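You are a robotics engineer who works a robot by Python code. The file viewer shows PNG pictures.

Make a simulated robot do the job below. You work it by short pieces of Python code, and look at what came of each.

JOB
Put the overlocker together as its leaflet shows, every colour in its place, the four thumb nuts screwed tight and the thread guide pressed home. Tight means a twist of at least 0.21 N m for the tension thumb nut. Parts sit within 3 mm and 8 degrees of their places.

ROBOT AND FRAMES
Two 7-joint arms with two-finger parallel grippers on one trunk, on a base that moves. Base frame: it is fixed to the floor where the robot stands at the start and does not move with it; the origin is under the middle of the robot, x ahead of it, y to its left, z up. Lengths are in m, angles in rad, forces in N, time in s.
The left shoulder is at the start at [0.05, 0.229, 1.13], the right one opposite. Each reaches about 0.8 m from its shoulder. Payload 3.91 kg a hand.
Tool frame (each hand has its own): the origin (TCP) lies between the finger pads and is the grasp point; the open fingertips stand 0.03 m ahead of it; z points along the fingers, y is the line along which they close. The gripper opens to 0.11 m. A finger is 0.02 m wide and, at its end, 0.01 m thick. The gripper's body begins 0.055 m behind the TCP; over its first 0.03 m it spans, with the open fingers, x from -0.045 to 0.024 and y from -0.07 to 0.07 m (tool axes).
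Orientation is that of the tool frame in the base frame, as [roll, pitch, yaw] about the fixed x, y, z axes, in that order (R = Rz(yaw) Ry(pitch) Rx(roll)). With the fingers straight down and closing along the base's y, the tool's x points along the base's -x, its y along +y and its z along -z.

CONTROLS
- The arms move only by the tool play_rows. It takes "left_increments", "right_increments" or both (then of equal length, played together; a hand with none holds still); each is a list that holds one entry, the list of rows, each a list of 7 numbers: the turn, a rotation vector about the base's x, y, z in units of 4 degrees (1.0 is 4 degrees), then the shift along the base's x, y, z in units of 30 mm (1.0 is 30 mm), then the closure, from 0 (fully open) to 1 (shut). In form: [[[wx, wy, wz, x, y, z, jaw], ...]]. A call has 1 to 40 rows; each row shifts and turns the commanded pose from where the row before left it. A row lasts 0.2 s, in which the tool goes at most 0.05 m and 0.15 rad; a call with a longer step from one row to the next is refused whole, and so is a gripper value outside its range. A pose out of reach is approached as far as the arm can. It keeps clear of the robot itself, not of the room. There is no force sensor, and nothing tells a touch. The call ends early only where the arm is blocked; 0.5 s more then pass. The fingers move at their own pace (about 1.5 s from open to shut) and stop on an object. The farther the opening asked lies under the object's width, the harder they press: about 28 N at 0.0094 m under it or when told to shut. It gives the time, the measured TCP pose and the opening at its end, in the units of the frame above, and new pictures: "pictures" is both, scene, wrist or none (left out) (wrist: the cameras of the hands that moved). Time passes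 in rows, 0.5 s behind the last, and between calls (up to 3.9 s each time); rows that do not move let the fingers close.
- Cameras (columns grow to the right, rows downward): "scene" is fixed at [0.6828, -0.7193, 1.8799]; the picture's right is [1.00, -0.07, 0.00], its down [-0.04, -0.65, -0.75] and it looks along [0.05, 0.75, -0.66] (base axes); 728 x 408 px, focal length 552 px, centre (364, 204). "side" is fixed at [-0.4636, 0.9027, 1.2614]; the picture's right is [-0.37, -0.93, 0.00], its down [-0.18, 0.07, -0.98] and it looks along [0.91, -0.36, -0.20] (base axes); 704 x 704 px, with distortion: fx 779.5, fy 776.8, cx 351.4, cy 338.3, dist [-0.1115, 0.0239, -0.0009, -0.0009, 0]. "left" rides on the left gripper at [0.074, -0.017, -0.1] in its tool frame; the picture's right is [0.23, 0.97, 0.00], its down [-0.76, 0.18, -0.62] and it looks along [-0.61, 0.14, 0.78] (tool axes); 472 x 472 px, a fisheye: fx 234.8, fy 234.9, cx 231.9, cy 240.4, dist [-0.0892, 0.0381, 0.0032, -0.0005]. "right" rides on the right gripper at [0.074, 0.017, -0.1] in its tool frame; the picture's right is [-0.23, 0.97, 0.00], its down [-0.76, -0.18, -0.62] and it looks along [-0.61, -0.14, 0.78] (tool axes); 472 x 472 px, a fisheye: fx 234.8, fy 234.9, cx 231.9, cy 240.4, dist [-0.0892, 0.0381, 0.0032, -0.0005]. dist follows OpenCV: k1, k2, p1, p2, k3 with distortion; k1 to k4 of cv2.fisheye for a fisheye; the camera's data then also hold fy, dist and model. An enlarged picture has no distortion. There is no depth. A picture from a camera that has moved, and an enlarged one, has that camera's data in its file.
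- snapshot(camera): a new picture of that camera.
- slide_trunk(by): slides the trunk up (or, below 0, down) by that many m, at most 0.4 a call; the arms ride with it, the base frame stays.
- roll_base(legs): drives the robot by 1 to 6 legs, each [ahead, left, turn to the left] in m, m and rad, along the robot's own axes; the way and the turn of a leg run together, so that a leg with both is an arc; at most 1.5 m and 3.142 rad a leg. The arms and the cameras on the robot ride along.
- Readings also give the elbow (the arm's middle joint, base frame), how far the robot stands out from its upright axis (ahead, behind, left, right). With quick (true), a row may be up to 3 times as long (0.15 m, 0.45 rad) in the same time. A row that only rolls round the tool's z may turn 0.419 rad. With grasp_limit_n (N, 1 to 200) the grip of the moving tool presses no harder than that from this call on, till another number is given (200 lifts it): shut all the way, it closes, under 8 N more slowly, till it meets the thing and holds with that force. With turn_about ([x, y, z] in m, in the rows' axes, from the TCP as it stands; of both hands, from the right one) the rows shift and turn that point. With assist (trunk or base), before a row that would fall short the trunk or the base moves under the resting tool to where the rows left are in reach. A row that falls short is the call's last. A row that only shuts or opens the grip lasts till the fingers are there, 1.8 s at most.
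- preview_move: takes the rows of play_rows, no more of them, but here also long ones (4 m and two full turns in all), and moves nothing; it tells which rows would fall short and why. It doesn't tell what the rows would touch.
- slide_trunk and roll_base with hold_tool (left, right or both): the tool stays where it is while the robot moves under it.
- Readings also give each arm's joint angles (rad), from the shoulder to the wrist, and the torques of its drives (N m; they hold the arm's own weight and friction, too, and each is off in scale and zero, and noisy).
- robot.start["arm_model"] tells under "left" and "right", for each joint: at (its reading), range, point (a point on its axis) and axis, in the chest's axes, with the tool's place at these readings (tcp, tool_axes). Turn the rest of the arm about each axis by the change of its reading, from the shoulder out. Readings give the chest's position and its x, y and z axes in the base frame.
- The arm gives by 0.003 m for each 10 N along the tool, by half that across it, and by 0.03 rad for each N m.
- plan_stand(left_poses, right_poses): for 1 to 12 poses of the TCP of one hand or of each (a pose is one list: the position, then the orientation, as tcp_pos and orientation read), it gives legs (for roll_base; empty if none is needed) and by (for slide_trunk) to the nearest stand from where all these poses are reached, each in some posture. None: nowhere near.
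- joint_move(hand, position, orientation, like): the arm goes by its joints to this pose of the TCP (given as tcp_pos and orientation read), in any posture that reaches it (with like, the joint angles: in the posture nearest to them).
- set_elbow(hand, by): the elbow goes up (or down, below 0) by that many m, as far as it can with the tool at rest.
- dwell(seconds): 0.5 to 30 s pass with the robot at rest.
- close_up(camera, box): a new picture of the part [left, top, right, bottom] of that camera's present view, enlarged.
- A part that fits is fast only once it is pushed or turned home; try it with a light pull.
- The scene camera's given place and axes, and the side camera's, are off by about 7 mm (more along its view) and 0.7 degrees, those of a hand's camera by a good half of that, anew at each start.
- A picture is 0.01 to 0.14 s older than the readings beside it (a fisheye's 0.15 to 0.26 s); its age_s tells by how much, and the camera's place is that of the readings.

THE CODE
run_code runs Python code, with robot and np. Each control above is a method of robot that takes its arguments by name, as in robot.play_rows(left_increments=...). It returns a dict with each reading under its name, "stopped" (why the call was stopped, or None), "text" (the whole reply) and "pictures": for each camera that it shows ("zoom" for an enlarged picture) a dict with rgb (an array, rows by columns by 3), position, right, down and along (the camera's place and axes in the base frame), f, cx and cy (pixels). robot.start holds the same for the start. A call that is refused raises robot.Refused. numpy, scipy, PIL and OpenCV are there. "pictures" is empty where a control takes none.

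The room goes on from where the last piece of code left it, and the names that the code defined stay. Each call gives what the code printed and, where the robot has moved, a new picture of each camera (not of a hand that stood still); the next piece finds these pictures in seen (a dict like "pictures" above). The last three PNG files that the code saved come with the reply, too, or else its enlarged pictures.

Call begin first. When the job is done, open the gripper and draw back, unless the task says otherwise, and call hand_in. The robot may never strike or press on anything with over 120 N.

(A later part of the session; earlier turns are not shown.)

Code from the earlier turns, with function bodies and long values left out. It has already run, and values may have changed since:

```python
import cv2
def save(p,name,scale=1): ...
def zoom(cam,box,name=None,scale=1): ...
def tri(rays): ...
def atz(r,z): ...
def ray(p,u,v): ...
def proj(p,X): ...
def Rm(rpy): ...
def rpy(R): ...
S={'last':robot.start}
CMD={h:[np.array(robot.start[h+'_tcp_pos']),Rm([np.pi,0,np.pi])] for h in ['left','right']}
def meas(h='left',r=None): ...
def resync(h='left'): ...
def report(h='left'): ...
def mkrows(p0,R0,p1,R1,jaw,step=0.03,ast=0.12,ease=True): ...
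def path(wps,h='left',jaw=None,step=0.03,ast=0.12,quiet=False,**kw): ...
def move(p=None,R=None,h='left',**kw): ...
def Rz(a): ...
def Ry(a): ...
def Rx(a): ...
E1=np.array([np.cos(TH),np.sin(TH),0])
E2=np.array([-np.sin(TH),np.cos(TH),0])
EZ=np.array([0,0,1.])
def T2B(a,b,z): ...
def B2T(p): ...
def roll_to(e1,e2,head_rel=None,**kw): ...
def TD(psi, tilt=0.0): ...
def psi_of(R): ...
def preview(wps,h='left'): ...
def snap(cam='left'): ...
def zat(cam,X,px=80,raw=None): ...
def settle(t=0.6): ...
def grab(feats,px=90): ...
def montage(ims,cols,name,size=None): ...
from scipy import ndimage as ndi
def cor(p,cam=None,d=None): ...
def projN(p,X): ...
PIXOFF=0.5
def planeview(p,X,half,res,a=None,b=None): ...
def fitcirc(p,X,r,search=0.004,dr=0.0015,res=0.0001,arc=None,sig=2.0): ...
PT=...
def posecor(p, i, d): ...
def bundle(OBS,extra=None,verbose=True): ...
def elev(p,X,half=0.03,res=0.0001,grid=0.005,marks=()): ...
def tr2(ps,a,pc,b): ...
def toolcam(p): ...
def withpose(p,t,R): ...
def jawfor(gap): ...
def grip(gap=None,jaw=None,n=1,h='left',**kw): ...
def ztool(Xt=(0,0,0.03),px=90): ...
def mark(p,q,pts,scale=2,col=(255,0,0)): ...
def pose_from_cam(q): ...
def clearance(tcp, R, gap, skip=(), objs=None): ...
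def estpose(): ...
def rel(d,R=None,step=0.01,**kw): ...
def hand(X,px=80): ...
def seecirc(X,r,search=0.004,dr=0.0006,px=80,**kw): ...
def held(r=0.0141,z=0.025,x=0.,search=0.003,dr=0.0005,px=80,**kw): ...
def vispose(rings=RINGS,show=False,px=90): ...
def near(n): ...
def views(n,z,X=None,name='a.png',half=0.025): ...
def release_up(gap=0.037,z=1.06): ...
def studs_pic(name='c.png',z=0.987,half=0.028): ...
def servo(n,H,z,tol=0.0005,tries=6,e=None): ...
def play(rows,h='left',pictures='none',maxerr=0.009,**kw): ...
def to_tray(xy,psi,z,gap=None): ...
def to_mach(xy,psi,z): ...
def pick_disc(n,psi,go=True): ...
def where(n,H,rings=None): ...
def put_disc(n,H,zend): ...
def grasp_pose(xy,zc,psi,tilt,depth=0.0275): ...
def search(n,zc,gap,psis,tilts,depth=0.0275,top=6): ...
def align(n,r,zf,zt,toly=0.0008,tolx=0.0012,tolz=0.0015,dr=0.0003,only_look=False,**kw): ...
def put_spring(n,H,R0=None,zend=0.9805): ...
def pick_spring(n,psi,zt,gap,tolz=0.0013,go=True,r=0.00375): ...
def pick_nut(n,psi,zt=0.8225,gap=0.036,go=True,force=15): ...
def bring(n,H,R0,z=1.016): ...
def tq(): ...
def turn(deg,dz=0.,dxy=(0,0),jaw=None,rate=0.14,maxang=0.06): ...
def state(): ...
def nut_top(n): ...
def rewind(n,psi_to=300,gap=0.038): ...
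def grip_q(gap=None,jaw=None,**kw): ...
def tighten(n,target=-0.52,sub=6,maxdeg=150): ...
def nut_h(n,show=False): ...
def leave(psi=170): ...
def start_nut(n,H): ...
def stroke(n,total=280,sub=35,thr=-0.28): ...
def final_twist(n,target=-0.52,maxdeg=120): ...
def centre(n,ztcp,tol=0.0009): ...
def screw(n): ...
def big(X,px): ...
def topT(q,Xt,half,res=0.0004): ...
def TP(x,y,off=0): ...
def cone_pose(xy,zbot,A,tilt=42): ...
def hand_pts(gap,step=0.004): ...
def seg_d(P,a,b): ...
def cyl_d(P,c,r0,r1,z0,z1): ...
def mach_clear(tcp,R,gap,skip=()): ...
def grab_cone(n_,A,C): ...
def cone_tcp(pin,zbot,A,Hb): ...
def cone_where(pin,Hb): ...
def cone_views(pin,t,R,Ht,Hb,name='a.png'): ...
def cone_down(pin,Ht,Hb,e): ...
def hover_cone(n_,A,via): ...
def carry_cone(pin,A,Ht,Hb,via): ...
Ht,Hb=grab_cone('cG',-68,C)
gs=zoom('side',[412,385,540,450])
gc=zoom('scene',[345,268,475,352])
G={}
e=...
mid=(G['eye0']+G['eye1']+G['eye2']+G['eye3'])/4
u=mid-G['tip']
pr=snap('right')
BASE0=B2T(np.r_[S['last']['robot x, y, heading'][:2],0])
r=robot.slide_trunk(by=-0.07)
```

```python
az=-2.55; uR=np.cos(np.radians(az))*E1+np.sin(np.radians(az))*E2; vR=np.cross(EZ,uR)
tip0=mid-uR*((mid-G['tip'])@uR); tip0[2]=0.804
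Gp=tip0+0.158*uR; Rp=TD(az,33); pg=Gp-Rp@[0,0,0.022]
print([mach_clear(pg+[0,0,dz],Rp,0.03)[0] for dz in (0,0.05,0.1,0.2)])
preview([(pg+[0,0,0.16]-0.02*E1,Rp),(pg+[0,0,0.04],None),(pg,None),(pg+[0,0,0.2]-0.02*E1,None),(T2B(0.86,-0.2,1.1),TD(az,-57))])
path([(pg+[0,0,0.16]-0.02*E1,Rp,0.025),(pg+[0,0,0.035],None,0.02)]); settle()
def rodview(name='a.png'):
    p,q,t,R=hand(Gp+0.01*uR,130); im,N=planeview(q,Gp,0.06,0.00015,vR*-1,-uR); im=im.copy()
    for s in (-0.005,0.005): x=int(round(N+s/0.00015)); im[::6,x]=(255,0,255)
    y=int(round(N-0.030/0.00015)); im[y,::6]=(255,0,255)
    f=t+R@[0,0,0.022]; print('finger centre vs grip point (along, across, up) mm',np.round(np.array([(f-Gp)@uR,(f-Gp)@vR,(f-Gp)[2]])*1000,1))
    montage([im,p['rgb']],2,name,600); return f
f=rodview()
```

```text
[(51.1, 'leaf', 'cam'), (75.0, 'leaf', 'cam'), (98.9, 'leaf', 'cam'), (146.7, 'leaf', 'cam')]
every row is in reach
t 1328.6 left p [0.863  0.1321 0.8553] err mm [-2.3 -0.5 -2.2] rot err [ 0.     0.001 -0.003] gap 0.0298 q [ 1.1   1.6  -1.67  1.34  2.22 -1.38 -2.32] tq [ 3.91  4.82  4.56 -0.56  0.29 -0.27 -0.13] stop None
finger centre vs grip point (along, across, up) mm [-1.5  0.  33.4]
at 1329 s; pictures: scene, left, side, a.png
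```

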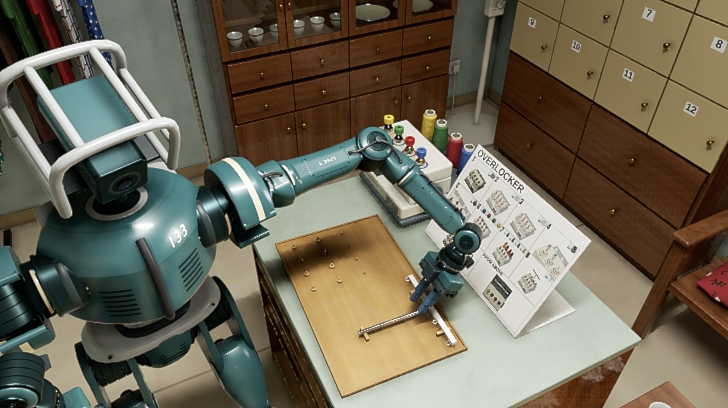

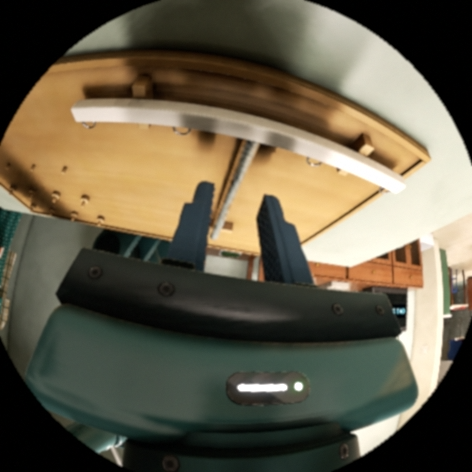

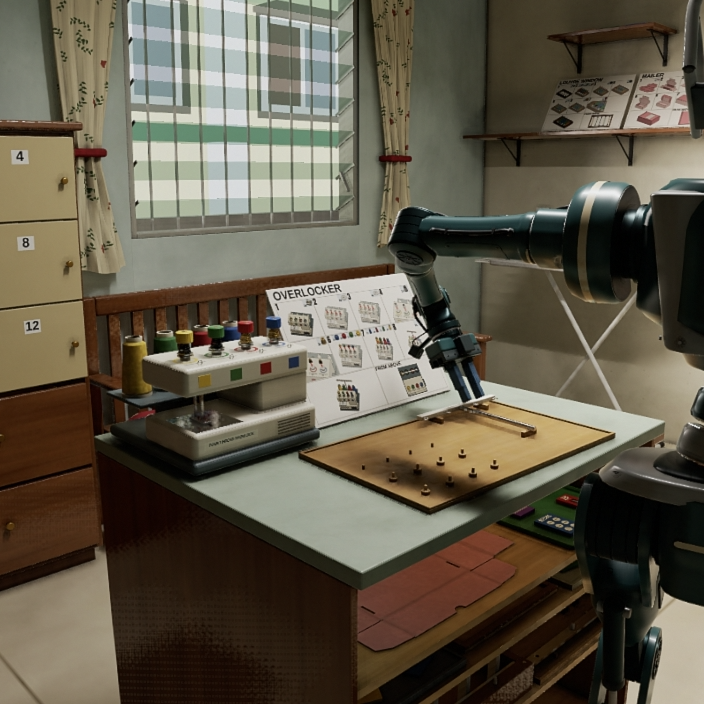

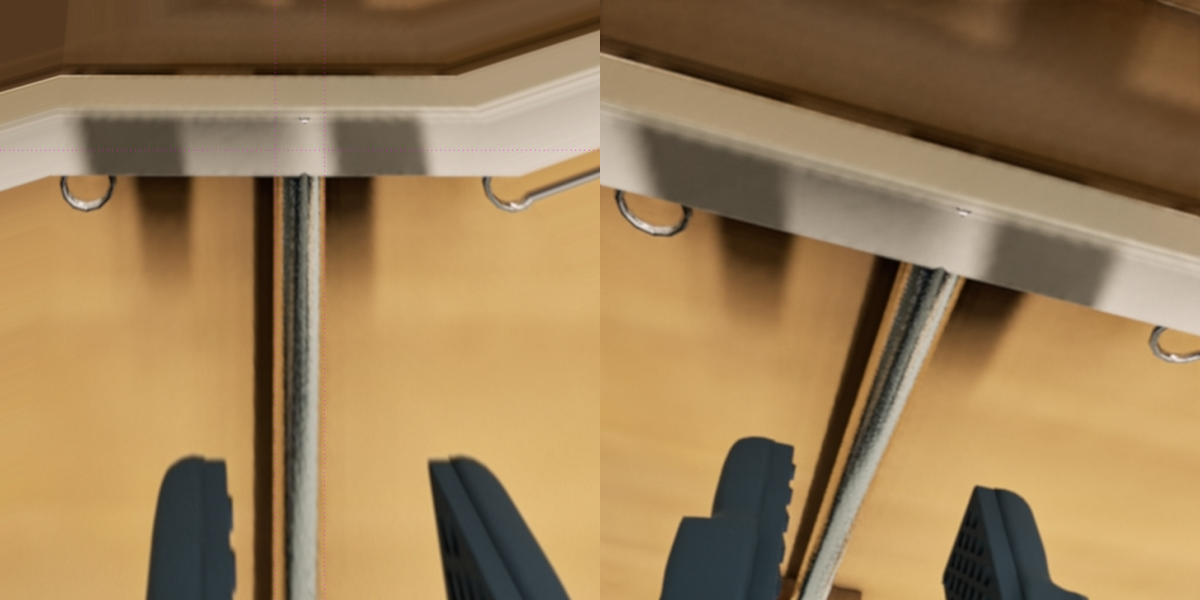

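```python
rel(Gp-f,step=0.008,quiet=True); settle(0.5); f=rodview()
if np.linalg.norm(Gp-f)>0.0012:
    rel((Gp-f)*0.7,quiet=True); settle(0.5); f=rodview()
tqa=tq()
grip(jaw=1.0,n=2,grasp_limit_n=200); settle(0.5); t,R=estpose()
Htip=R.T@(tip0-t); Hu=R.T@uR; Hv=R.T@vR; print(Htip,Hu,Hv)
rel([0,0,0.03],step=0.006); settle(0.5)
t,R=estpose(); X=t+R@(Htip+0.1*Hu)
ps=zat('side',X,140); pc=zat('scene',X,150)
pts=[t+R@(Htip+s*Hu) for s in (0,0.05,0.1,0.194)]+[t+R@(Htip+0.1826*Hu+s*Hv) for s in (-0.108,0.108)]
save(mark(ps,cor(ps),pts,1.2)[200:650],'b.png'); save(mark(pc,cor(pc),pts,1.5),'a.png')
```

```text
finger centre vs grip point (along, across, up) mm [ 0.7 -0.5 -0.1]
t 1332.2 left p [0.8651 0.1328 0.8218] err mm [-1.5 -0.3 -2.2] rot err [ 0.     0.001 -0.003] gap 0.0089 q [ 1.04  1.54 -1.71  1.26  2.28 -1.31 -2.39] tq [ 4.62  5.05  4.3  -1.02  0.37 -0.41 -0.18] stop None
[-0.1331 -0.0002  0.1084] [ 0.8386 -0.0016 -0.5447] [-0.0016 -1.      0.0005]
t 1334.3 left p [0.8663 0.1326 0.8527] err mm [-0.3 -0.5 -1.3] rot err [ 0.     0.001 -0.003] gap 0.0089 q [ 1.07  1.59 -1.66  1.32  2.23 -1.37 -2.33] tq [ 5.11  4.78  5.28 -0.58  0.38 -0.52 -0.12] stop None
at 1335 s; pictures: scene, left, side, b.png, a.png
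```

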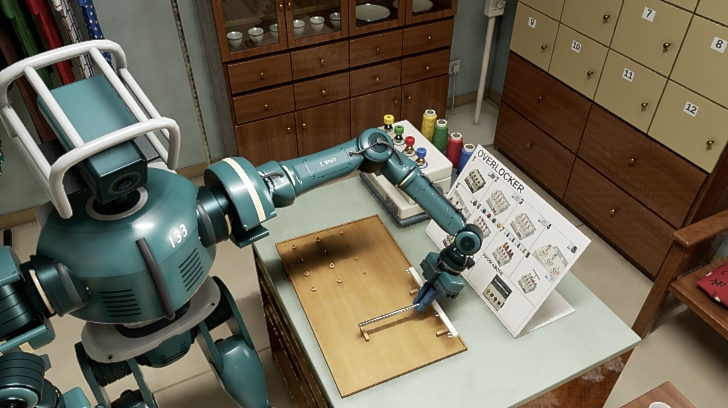

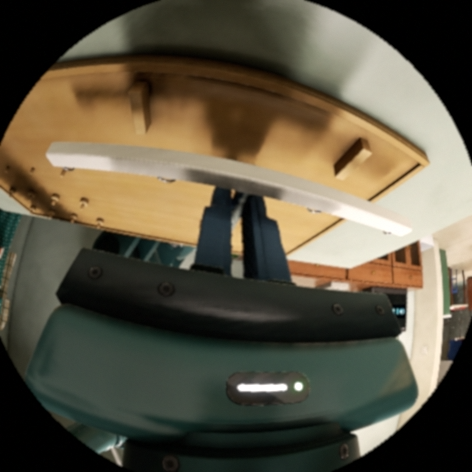

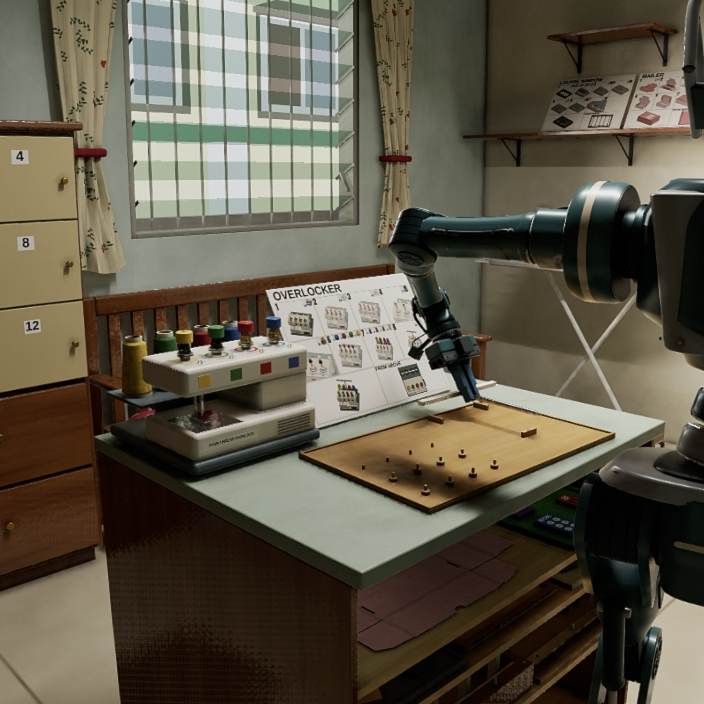

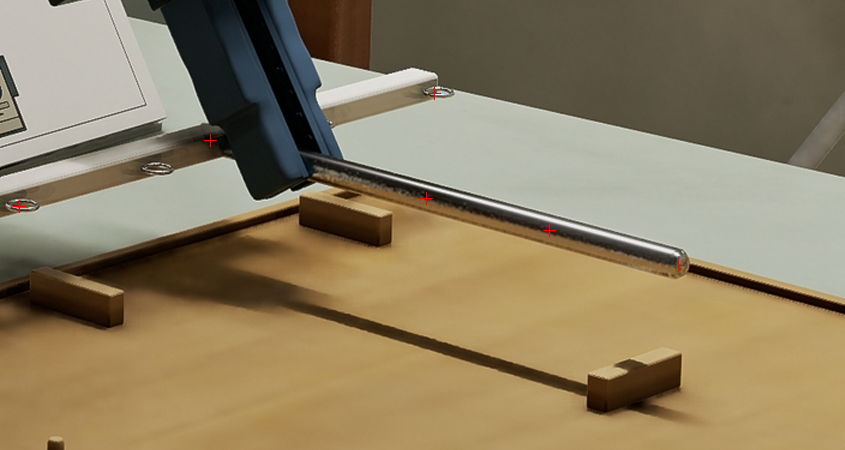

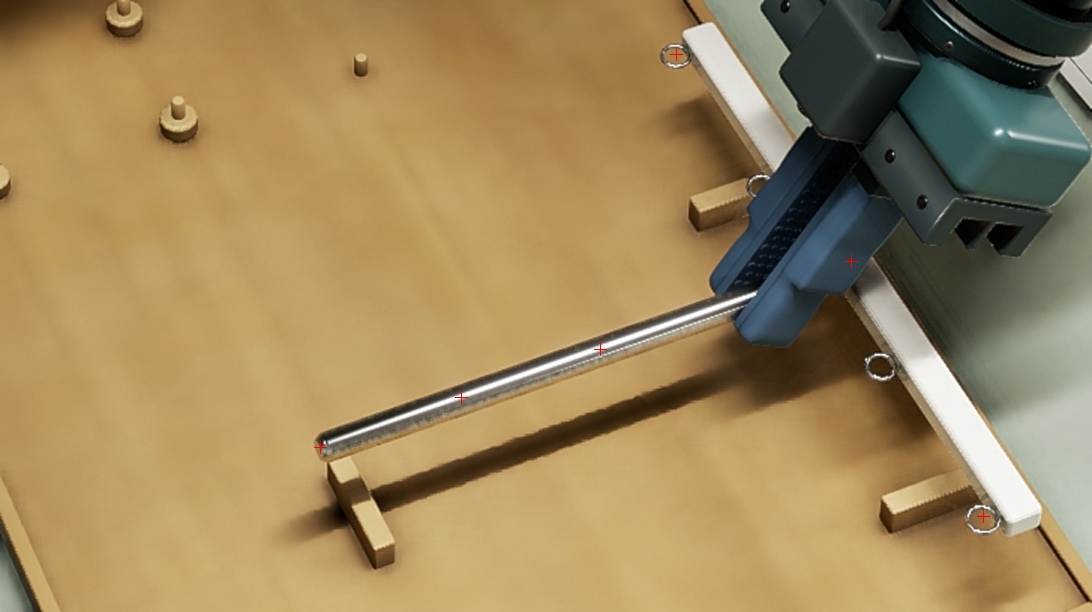

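```python
Re=TD(0.4,-57)
wps=[(pg+[0,0,0.2]-0.01*E1,None,0.02),(T2B(0.925,-0.2,1.135),Re,0.02)]
r=preview(wps); assert 'every row' in r['text']
path(wps,ast=0.08)
r=robot.slide_trunk(by=0.07); S['last']=r; resync('left'); resync('right')
roll_to(BASE0[0]-0.003,BASE0[1]); report(); print(B2T(meas()[0]),S['last']['chest position'])
def guide_tcp(ztip,R=None):
    R=Re if R is None else R; return np.r_[PT['sock'][:2],ztip]-R@Htip
PT['sock']=T2B(1.1914,0.2375,0.899)
print(mach_clear(guide_tcp(0.87),Re,0.03))
preview([(guide_tcp(1.04),Re),(guide_tcp(0.87),None)])
```

```text
every row is in reach
t 1341.4 left p [0.9318 0.1679 1.1336] err mm [ 0.4  0.3 -1.4] rot err [ 0.002  0.004 -0.   ] gap 0.0089 q [ 1.28  1.96 -1.13  2.22  0.76 -1.69 -1.58] tq [ 2.16  0.88  6.14 -1.32 -0.91 -0.07 -0.2 ] stop None
base T [0.2688 0.2494 0.    ] -78.32068080476836 None
t 1345.2 left p [0.819  0.445  1.2045] err mm [0. 0. 0.] rot err [0. 0. 0.] gap 0.0089 q [ 1.26  1.96 -1.11  2.21  0.77 -1.69 -1.58] tq [ 1.95  1.87  5.85 -0.94 -0.96  0.12 -0.18] stop None
[0.9268 0.0993 1.2045] [0.1538, 0.3338, 1.2445]
[(31.9, 'pG', 'tip-'), (31.9, 'pR', 'tip+'), (43.8, 'rG', 'body')]
every row is in reach
at 1345 s; pictures: scene, right, left, side
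```

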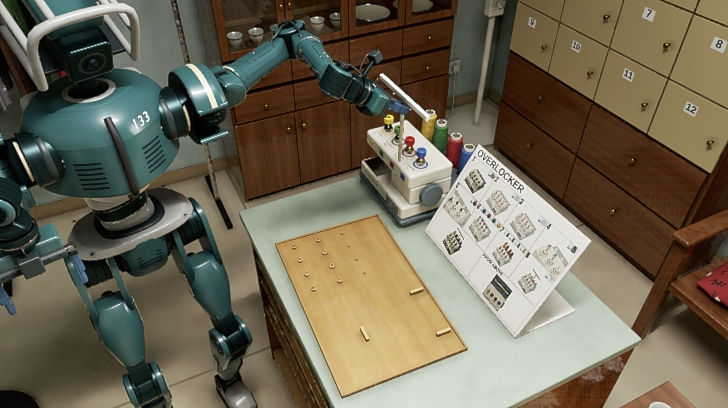

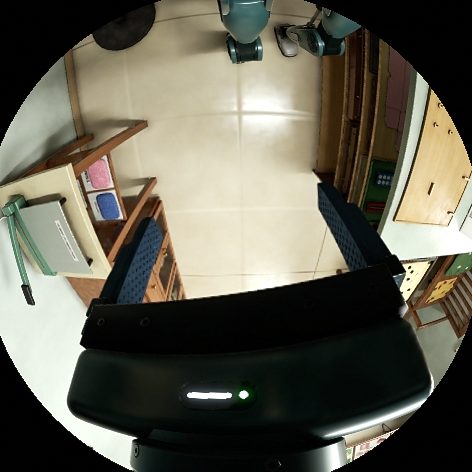

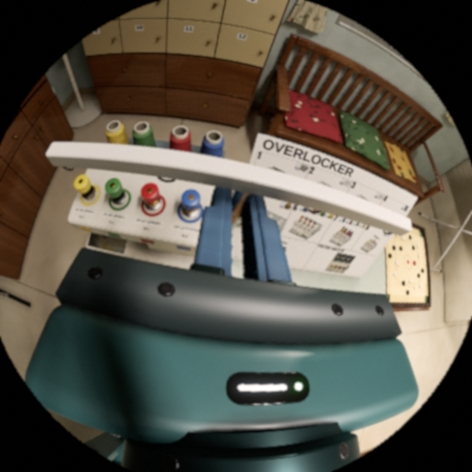

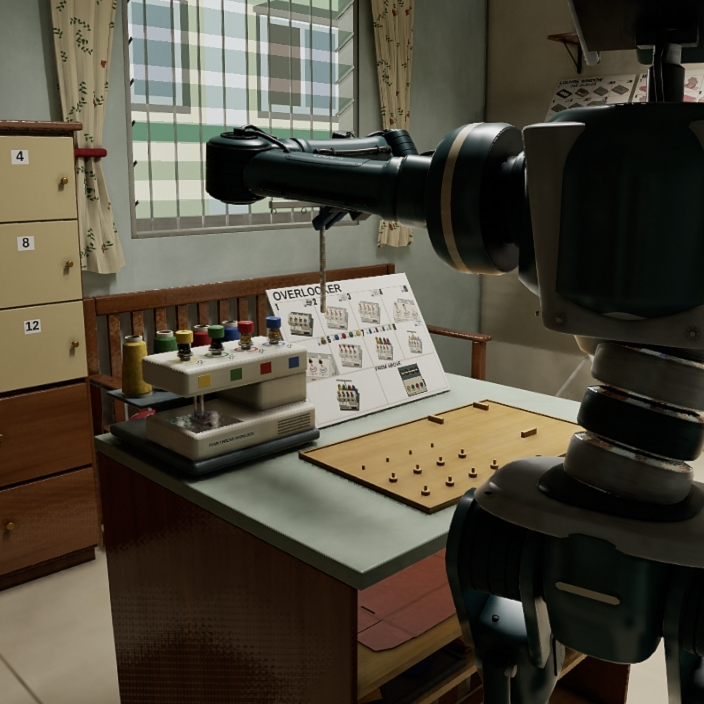

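```python
p=CMD['left'][0]
path([(np.r_[p[:2],guide_tcp(1.047)[2]],Re,0.02),(guide_tcp(1.047),None,0.02),(guide_tcp(1.005),None,0.012)]); settle()
def rod_strip(p,z0,z1,res=0.0001,half=0.012):
    q=cor(p); X=np.r_[PT['sock'][:2],0]; d=X-q['position']; d[2]=0; d/=np.linalg.norm(d); a=np.cross(d,EZ)
    xs=np.arange(-half,half+1e-9,res); zs=np.arange(z1,z0,-0.0003)
    Gd=X+xs[None,:,None]*a+zs[:,None,None]*EZ; uv=(projN(q,Gd)-PIXOFF).astype(np.float32)
    im=cv2.remap(p['rgb'],uv[...,0],uv[...,1],cv2.INTER_CUBIC,borderMode=cv2.BORDER_CONSTANT)
    return im,xs,zs,a
def strips(z0,z1,name='a.png',pred=None):
    out=[];dat={}
    for cam,px in (('side',125),('scene',135)):
        p=zat(cam,np.r_[PT['sock'][:2],(z0+z1)/2],px); im,xs,zs,a=rod_strip(p,z0,z1); dat[cam]=(im,xs,zs,a,p); v=im.copy()
        for s in (-0.005,0.005): v[::8,int(round((s-xs[0])/0.0001))]=(255,0,255)
        for zz in np.arange(np.ceil(z0*100)/100,z1,0.01): y=int((z1-zz)/0.0003); cv2.putText(v,f'{zz*1000:.0f}',(2,y+4),0,0.4,(0,255,255),1); v[min(y,len(v)-1),36:44]=(0,255,255)
        out.append(v)
    montage(out,2,name); return dat
t,R=estpose(); print('pred tip',(t+R@Htip-PT['sock'])*1000,'pred axis',R@Hu*1000,'bar az',np.degrees(np.arctan2((R@Hv)@E2,(R@Hv)@E1)))
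dat=strips(0.975,1.165)
for cam in dat: a=dat[cam][3]; print(cam,'pred tip',(t+R@Htip-PT['sock'])@a*1000,'slope',(R@Hu)@a*1000)
```

```text
t 1349.8 left p [0.9949 0.6651 1.1727] err mm [ 0.8 -1.1 -3. ] rot err [ 0.001 -0.002  0.001] gap 0.0089 q [ 1.29  2.   -1.35  1.3   0.91 -0.86 -2.15] tq [-0.46  3.22  6.36 -0.65 -0.68  0.69 -0.14] stop None
pred tip [  0.8399  -1.6627 103.3378] pred axis [ -1.176    1.6203 999.998 ] bar az 90.41325412709406
side pred tip 1.5126866630967848 slope -1.4187521350854582
scene pred tip 1.2047260832694204 slope -1.5216181416986032
at 1350 s; pictures: scene, left, side, a.png
```

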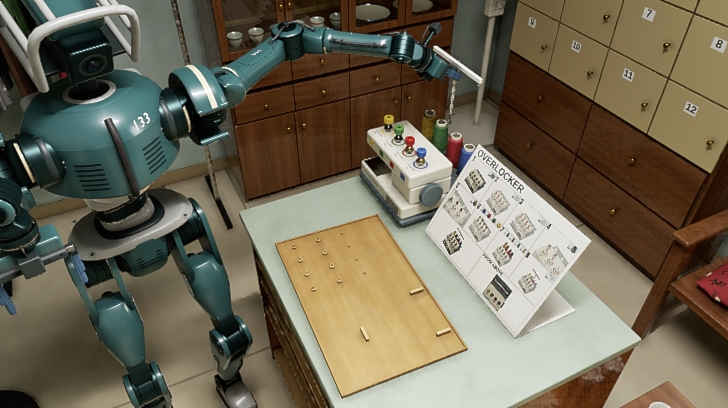

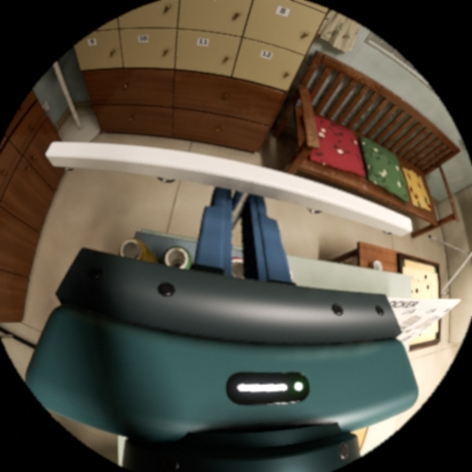

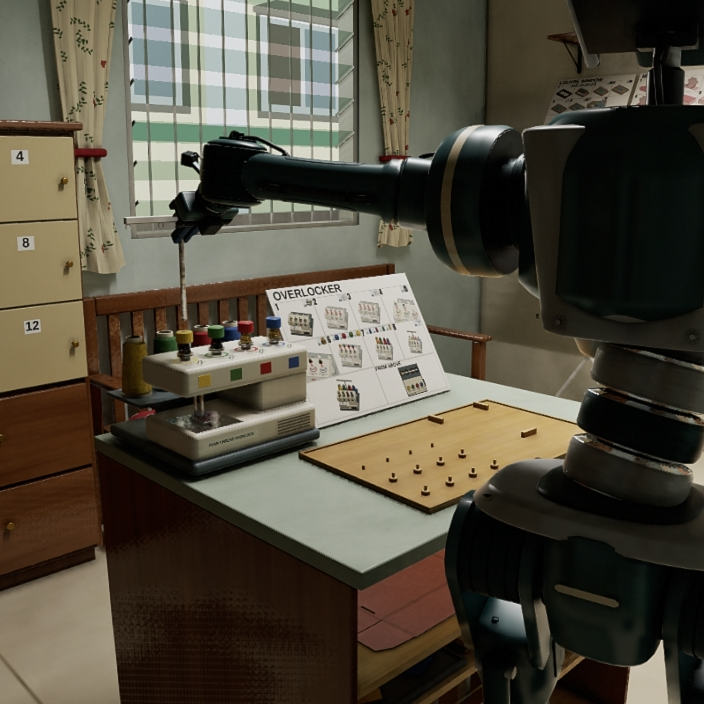

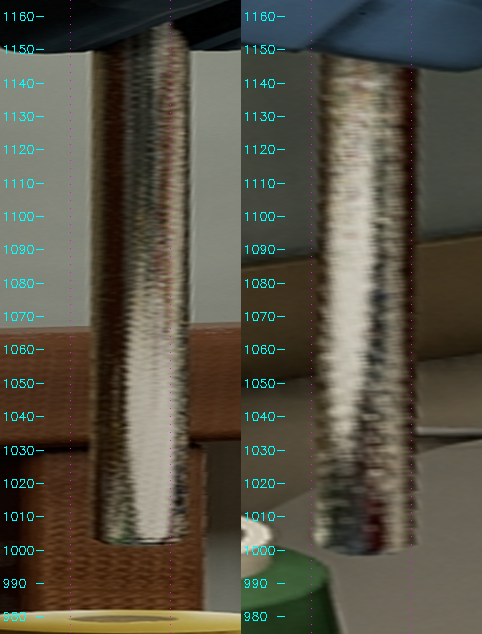

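```python
def rod_off(dat,zr):
    A=[];b=[]
    for cam in ('side','scene'):
        im,xs,zs,a,p=dat[cam]; m=(zs>zr[cam][0])&(zs<zr[cam][1]); f=ndi.gaussian_filter(np.sqrt(im[m].astype(float)),(6,2,0))
        g=np.linalg.norm(np.gradient(f,axis=1),axis=2).mean(0); cs=np.arange(-0.004,0.004,0.00005)
        sc=np.sqrt(np.interp(cs-0.005,xs,g))+np.sqrt(np.interp(cs+0.005,xs,g)); A.append(a[:2]); b.append(cs[sc.argmax()])
    return np.linalg.solve(np.array(A),np.array(b)),np.array(b)
print(rod_off(dat,{'side':(1.01,1.14),'scene':(1.01,1.14)}),rod_off(dat,{'side':(1.01,1.06),'scene':(1.01,1.06)}),rod_off(dat,{'side':(1.09,1.14),'scene':(1.09,1.14)}))
o=np.linalg.solve(np.array([dat['side'][3][:2],dat['scene'][3][:2]]),[0.00205,0.0005])
ztip=(t+R@Htip)[2]
path([(CMD['left'][0]+[-o[0],-o[1],-0.01],None,0.005),(CMD['left'][0]+[-o[0],-o[1],0.908-ztip],None,0.01)]); settle()
def rod_state(z0=0.875):
    t,R=estpose(); X=t+R@Htip; dat=strips(z0,1.07); o,b=rod_off(dat,{'side':(0.99,X[2]+0.135),'scene':(0.935,X[2]+0.135)})
    print('   pred tip off',np.round((X-PT['sock'])[:2]*1000,2),'z',round(X[2],4),'axis',np.round((R@Hu)[:2]*1000,1),'seen off',np.round(o*1000,2),'(side,scene)',np.round(b*1000,2),'tq',tq()); return X,o,R
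X,o,R=rod_state()
```

```text
(array([ 0.   , -0.002]), array([0.002 , 0.0005])) (array([0.0014, 0.0038]), array([-0.004 ,  0.0005])) (array([ 0.0001, -0.002 ]), array([0.002 , 0.0006]))
t 1353.5 left p [0.9948 0.6691 1.0792] err mm [ 0.7  0.8 -2.1] rot err [ 0.    -0.002  0.001] gap 0.0089 q [ 1.32  1.95 -1.67  1.28  0.76 -0.67 -1.85] tq [-0.49  1.85  6.31 -1.71 -0.63  0.39 -0.16] stop None
   pred tip off [0.28 1.96] z 0.9088 axis [-1.9  0.7] seen off [-1.08 -2.77] (side,scene) [ 2.9 -0.4] tq [-0.31  2.39  6.22 -1.48 -0.6   0.29 -0.17]
at 1354 s; pictures: scene, left, side, a.png
```

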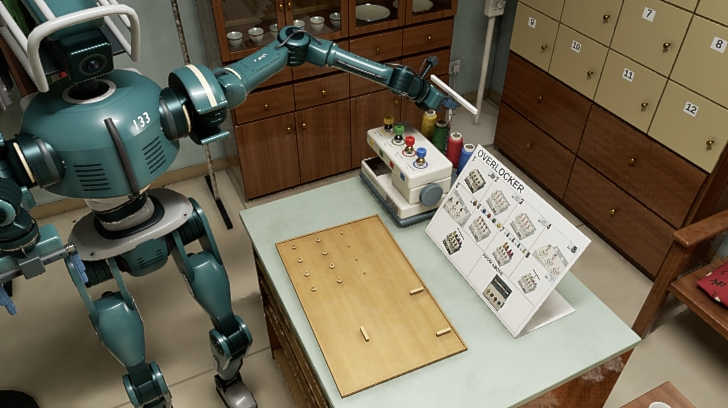

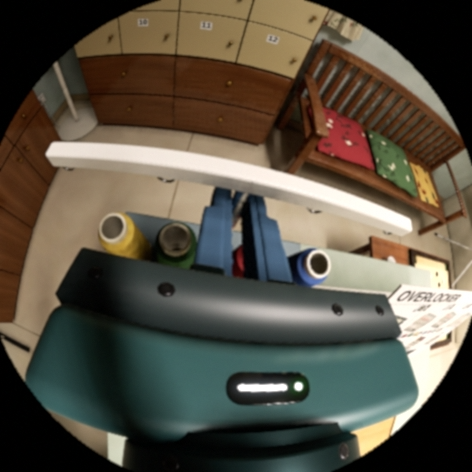

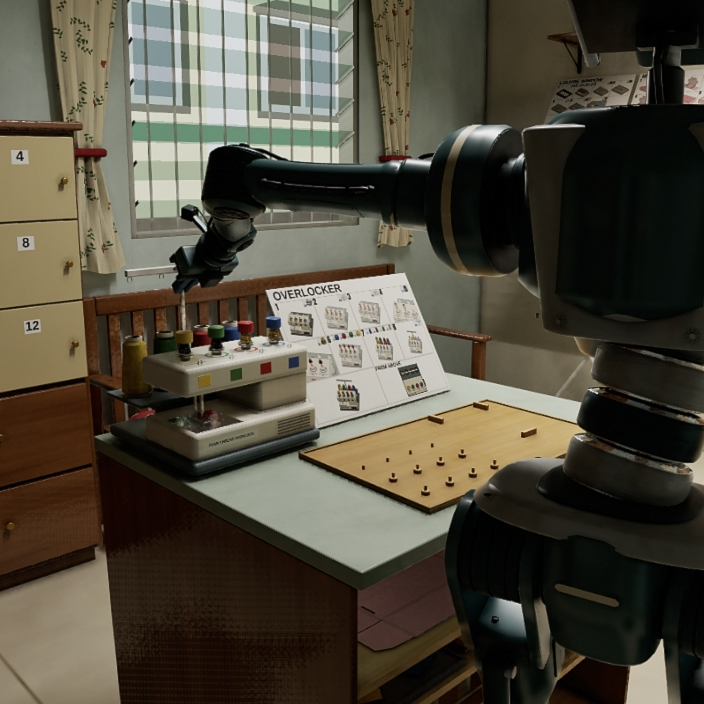

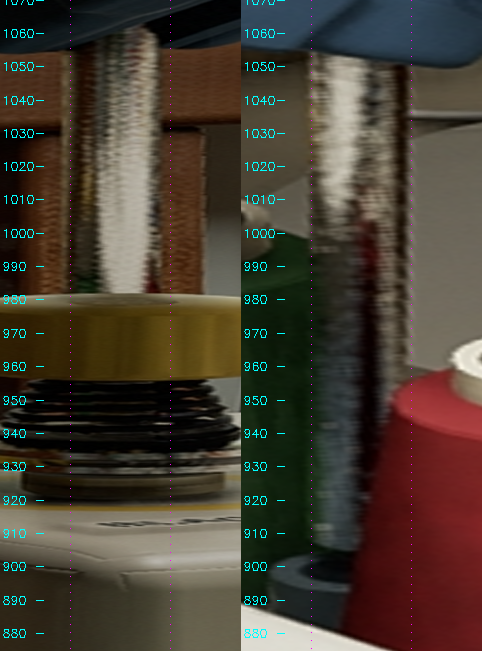

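```python
AM=np.array([dat['side'][3][:2],dat['scene'][3][:2]])
o=np.linalg.solve(AM,[-0.0009,0.0])
rel([-o[0],-o[1],0.9025-X[2]],step=0.002,quiet=True); settle()
X,o,R=rod_state()
```

```text
pred tip off [ 0.34 -0.68] z 0.9021 axis [-2.3  0.6] seen off [-0.8  -3.32] (side,scene) [ 3.4 -0. ] tq [-0.08  2.37  6.23 -1.57 -0.62  0.26 -0.18]
at 1356 s; pictures: scene, left, side, a.png
```

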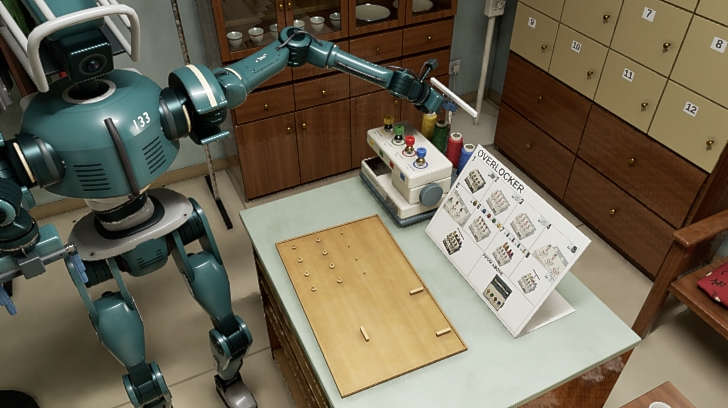

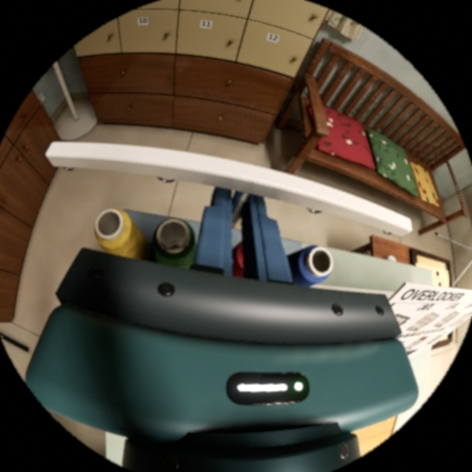

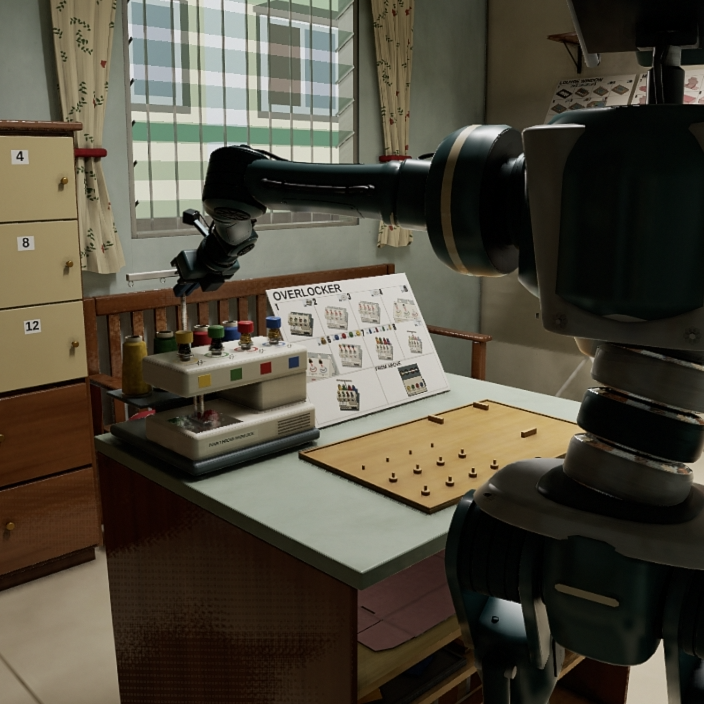

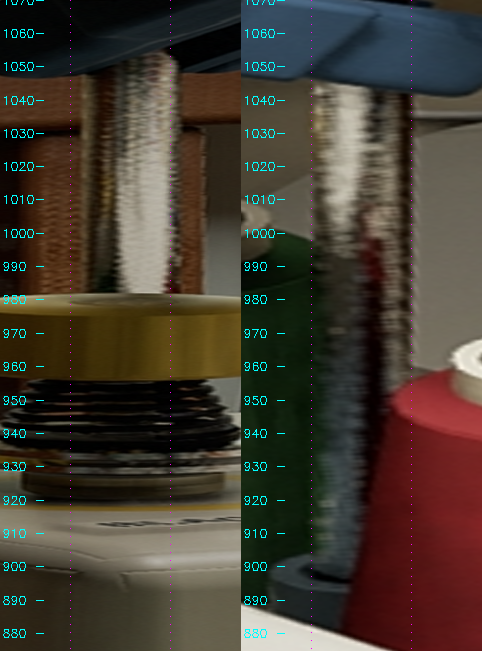

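```python
dat=strips(0.875,1.07)
def prof(dat,cam,zr):
    im,xs,zs,a,p=dat[cam]; m=(zs>zr[0])&(zs<zr[1]); return xs,im[m].astype(float).mean(0)
ZR={'side':(0.99,1.018),'scene':(0.965,1.01)}
TPL={cam:prof(dat,cam,ZR[cam])+(c,) for cam,c in (('side',0.00105),('scene',0.0003))}
def rod_off(dat,zr=None):
    b=[]
    for cam in ('side','scene'):
        xs,f=prof(dat,cam,ZR[cam]); x0,f0,c0=TPL[cam]; w=np.arange(-0.0055,0.0055,0.0001); cs=np.arange(-0.003,0.003,0.00005)
        T=np.stack([np.interp(c0+w,x0,f0[:,i]) for i in range(3)],1); T-=T.mean(0)
        sc=[]
        for c in cs:
            F=np.stack([np.interp(c+w,xs,f[:,i]) for i in range(3)],1); F-=F.mean(0); sc.append((F*T).sum()/np.linalg.norm(F))
        b.append(cs[int(np.argmax(sc))])
    return np.linalg.solve(AM,b),np.array(b)
o=np.linalg.solve(AM,[0.00105,0.0003])
for i in range(4):
    rel([-o[0]*.45,-o[1]*.45,0.9015-X[2]],step=0.002,quiet=True); settle(0.5); X,o,R=rod_state()
    if np.linalg.norm(o)<0.0005: break
```

```text
pred tip off [-0.19  1.29] z 0.901 axis [-2.7  1. ] seen off [-0.81  0.28] (side,scene) [-0.15 -0.85] tq [-0.1   1.6   6.04 -1.86 -0.63  0.33 -0.14]
   pred tip off [ 0.35 -0.5 ] z 0.9018 axis [-1.1  1.3] seen off [ 0.31 -0.86] (side,scene) [0.8 0.5] tq [ 0.17  2.65  6.22 -1.58 -0.61  0.29 -0.17]
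   pred tip off [0.64 1.33] z 0.9013 axis [-2.5  0.5] seen off [0.43 0.29] (side,scene) [-0.35  0.35] tq [-0.03  1.77  6.18 -1.63 -0.6   0.27 -0.16]
   pred tip off [0.65 1.2 ] z 0.9013 axis [-2.6  0.6] seen off [0.49 0.13] (side,scene) [-0.2   0.45] tq [ 0.11  2.12  6.22 -1.62 -0.6   0.29 -0.18]
at 1360 s; pictures: scene, side, a.png
```

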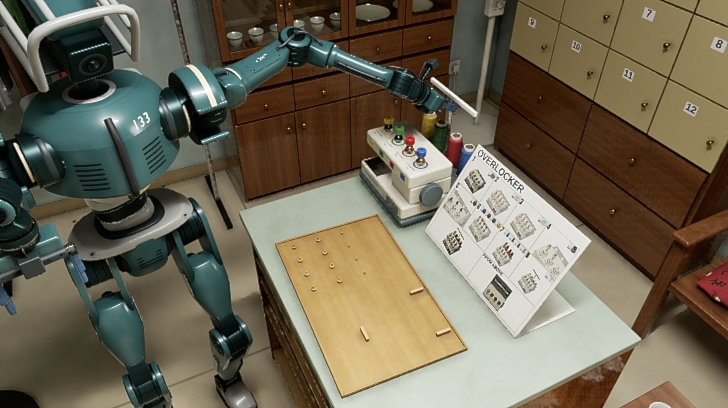

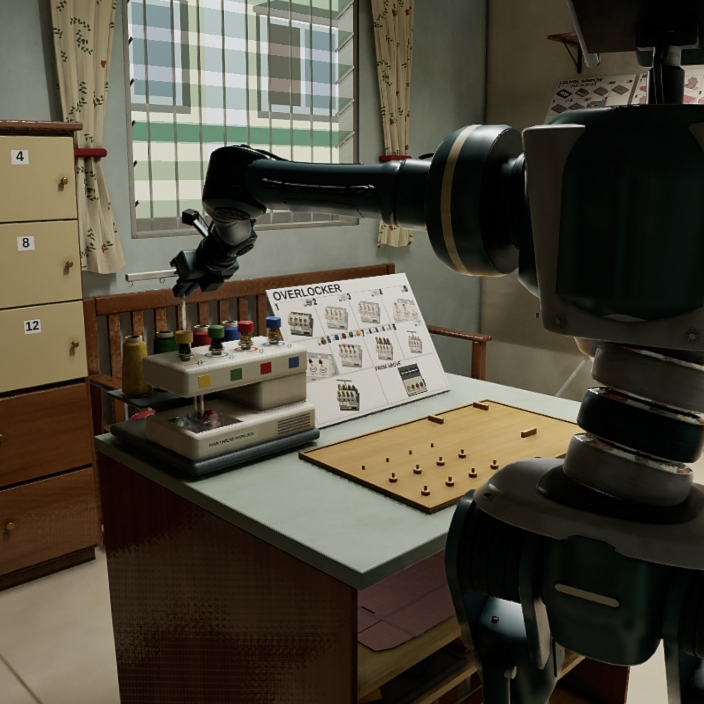

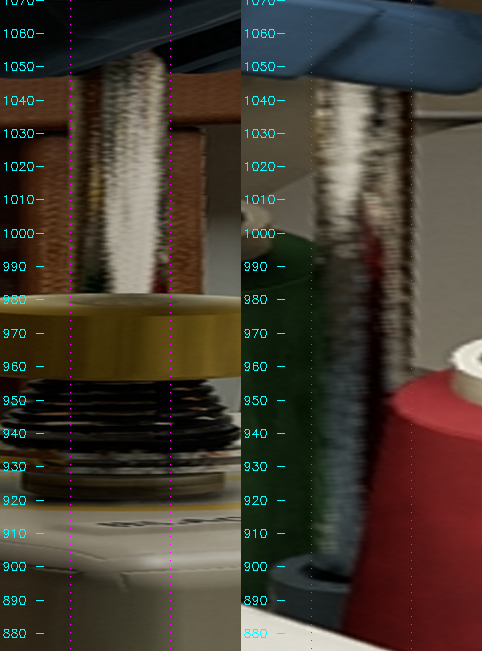

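```python
z0=CMD['left'][0][2]-X[2]; tq0=tq()
for i in range(9):
    rel([-o[0]*.3,-o[1]*.3,-0.003],step=0.001,quiet=True); settle(0.5); X,o,R=rod_state(); lag=X[2]-(CMD['left'][0][2]-z0); print('      lag mm',round(lag*1000,1))
    if lag>0.002: break
def barview(name='b.png'):
    c=np.r_[PT['sock'][:2],1.06]; ps=zat('side',c,135); pc=zat('scene',c,140)
    montage([elev(ps,c,0.05,0.0002),elev(pc,c,0.05,0.0002)],2,name)
barview()
```

```text
pred tip off [0.62 0.95] z 0.899 axis [-2.5  0.9] seen off [-0.36  0.21] (side,scene) [-0.15 -0.4 ] tq [ 0.05  2.24  6.19 -1.59 -0.6   0.26 -0.17]
      lag mm 0.7
   pred tip off [0.9  0.84] z 0.8965 axis [-3.2  2. ] seen off [0.07 0.5 ] (side,scene) [-0.5  -0.05] tq [-0.16  2.38  6.1  -1.73 -0.61  0.22 -0.19]
      lag mm 1.2
   pred tip off [0.25 0.92] z 0.8935 axis [-3.6  1.8] seen off [-0.14  0.48] (side,scene) [-0.45 -0.25] tq [-0.1   2.32  6.03 -1.78 -0.6   0.16 -0.22]
      lag mm 1.2
   pred tip off [-0.56  0.82] z 0.8911 axis [-3.8  3.6] seen off [-0.48  0.13] (side,scene) [-0.05 -0.5 ] tq [-0.09  2.98  5.24 -1.56 -0.41 -0.07 -0.25]
      lag mm 1.8
   pred tip off [0.78 1.34] z 0.8871 axis [-0.1  2.8] seen off [-0.09  0.47] (side,scene) [-0.45 -0.2 ] tq [-0.11  2.17  5.9  -1.88 -0.55  0.07 -0.23]
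      lag mm 0.8
   pred tip off [-0.79  1.28] z 0.8848 axis [2.7 3.4] seen off [0.17 0.48] (side,scene) [-0.5   0.05] tq [ 0.09  2.33  5.99 -1.9  -0.61  0.15 -0.19]
      lag mm 1.5
   pred tip off [-0.52  0.56] z 0.8811 axis [1.3 3.3] seen off [-0.2   0.44] (side,scene) [-0.4 -0.3] tq [-0.18  2.08  5.68 -1.84 -0.52  0.01 -0.24]
      lag mm 0.8
   pred tip off [-0.26  0.86] z 0.879 axis [1.2 2.4] seen off [-0.14  0.48] (side,scene) [-0.45 -0.25] tq [-0.1   2.26  5.63 -1.97 -0.52  0.04 -0.24]
      lag mm 1.7
   pred tip off [0.59 1.1 ] z 0.8762 axis [1.1 1.8] seen off [ 0.35 -0.05] (side,scene) [0.   0.35] tq [-0.41  3.21  4.66 -2.01 -0.3  -0.34 -0.17]
      lag mm 1.9
at 1375 s; pictures: scene, left, side, a.png, b.png
```

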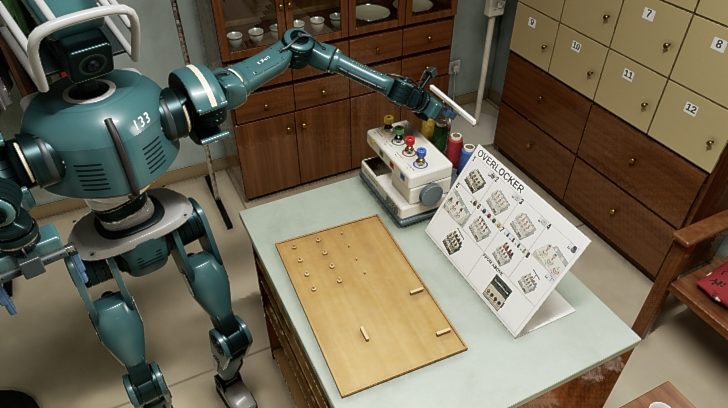

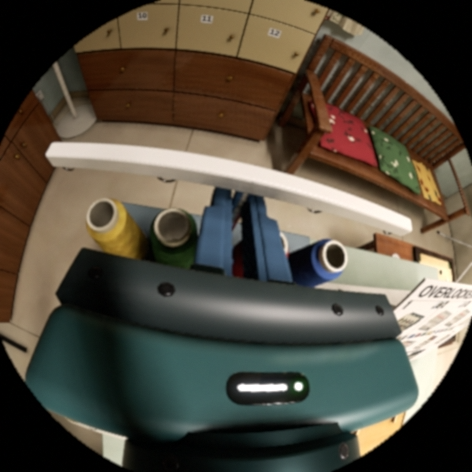

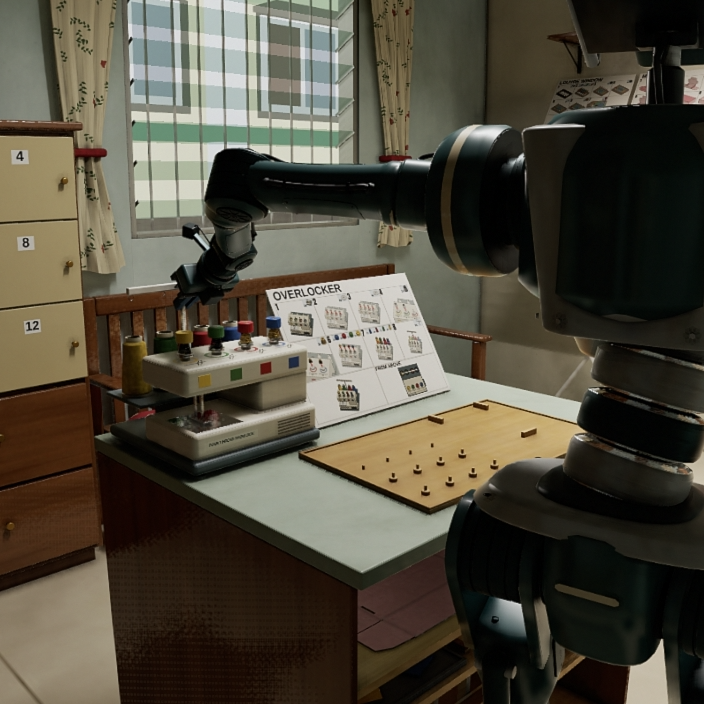

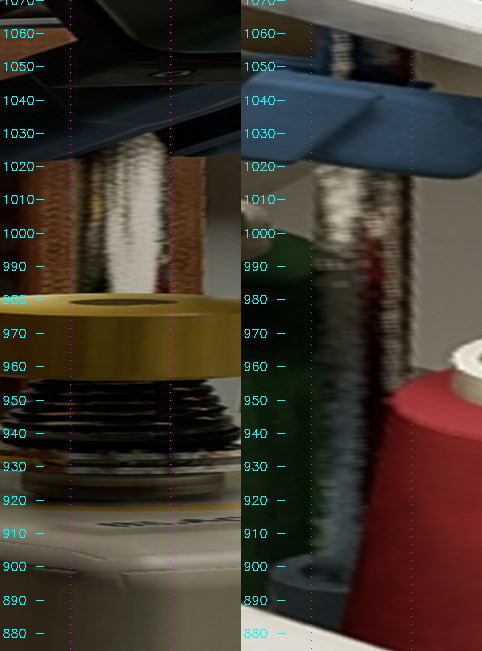

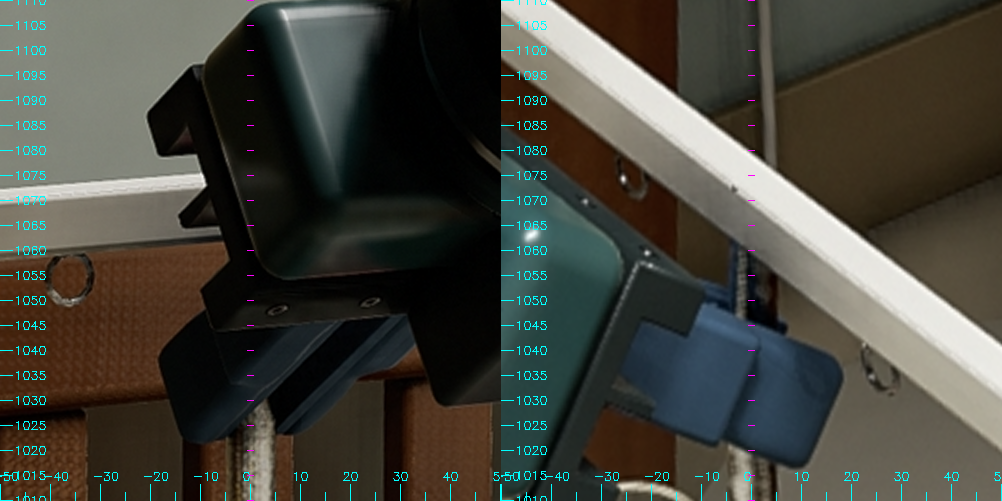

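```python
vB=np.cos(np.radians(90.4))*E1+np.sin(np.radians(90.4))*E2; nB_=np.cross(vB,EZ)
FV=np.stack([-vB,EZ,np.cross(-vB,EZ)])
def eye_fit(cam,s,zg,p=None):
    X=np.r_[PT['sock'][:2],zg]+s*vB; p=p or zat(cam,X,117 if cam=='side' else 121); q=cor(p); q2=dict(q)
    for k_ in('position','right','down','along'): q2[k_]=FV@q[k_]
    C,rr,sc,im=fitcirc(q2,FV@X,0.005,0.004,0.0008,res=0.0001,sig=2.5)
    return FV.T@C,im,q
def guide_h(zg):
    C,im,q=eye_fit('side',0.108,zg+0.1826); return C[2]-0.1826,im
def force(): d=tq()-np.array([0,0,0,0,-0.6,0.3,0]); return round(float(np.hypot(d[4],d[5])/0.177),1)
zg,im=guide_h(X[2]); print('tip by eye',zg,'force',force()); ims=[im]
for i in range(7):
    rel([0,0,-0.0015],step=0.00075,quiet=True); settle(0.5); t,R=estpose(); X=t+R@Htip; zg,im=guide_h(zg); ims.append(im)
    lag=X[2]-(CMD['left'][0][2]-z0); print('tip by hand %.4f by eye %.4f lag %.1f force %.1f'%(X[2],zg,lag*1000,force()),tq(),'axis',np.round((R@Hu)[:2]*1000,1))
    if lag>0.007 or X[2]<zg-0.003: break
montage(ims,8,'a.png',180)
```

```text
tip by eye 0.8750630088800887 force 4.0
tip by hand 0.8762 by eye 0.8751 lag 3.4 force 5.8 [-1.09  2.16  2.97 -0.68  0.19 -0.35 -0.14] axis [0.8 1.9]
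tip by hand 0.8761 by eye 0.8751 lag 4.8 force 8.2 [-1.62  1.54  1.16  0.08  0.59 -0.54 -0.12] axis [-1.   1.2]
tip by hand 0.8761 by eye 0.8751 lag 6.3 force 9.5 [-2.1   2.07  0.39 -0.32  0.7  -0.78 -0.13] axis [-2.6  0.8]
tip by hand 0.8761 by eye 0.8750 lag 7.8 force 11.8 [-2.52  1.54 -1.01  0.38  1.12 -0.88 -0.12] axis [-7.3  0.7]
at 1380 s; pictures: scene, side, a.png
```

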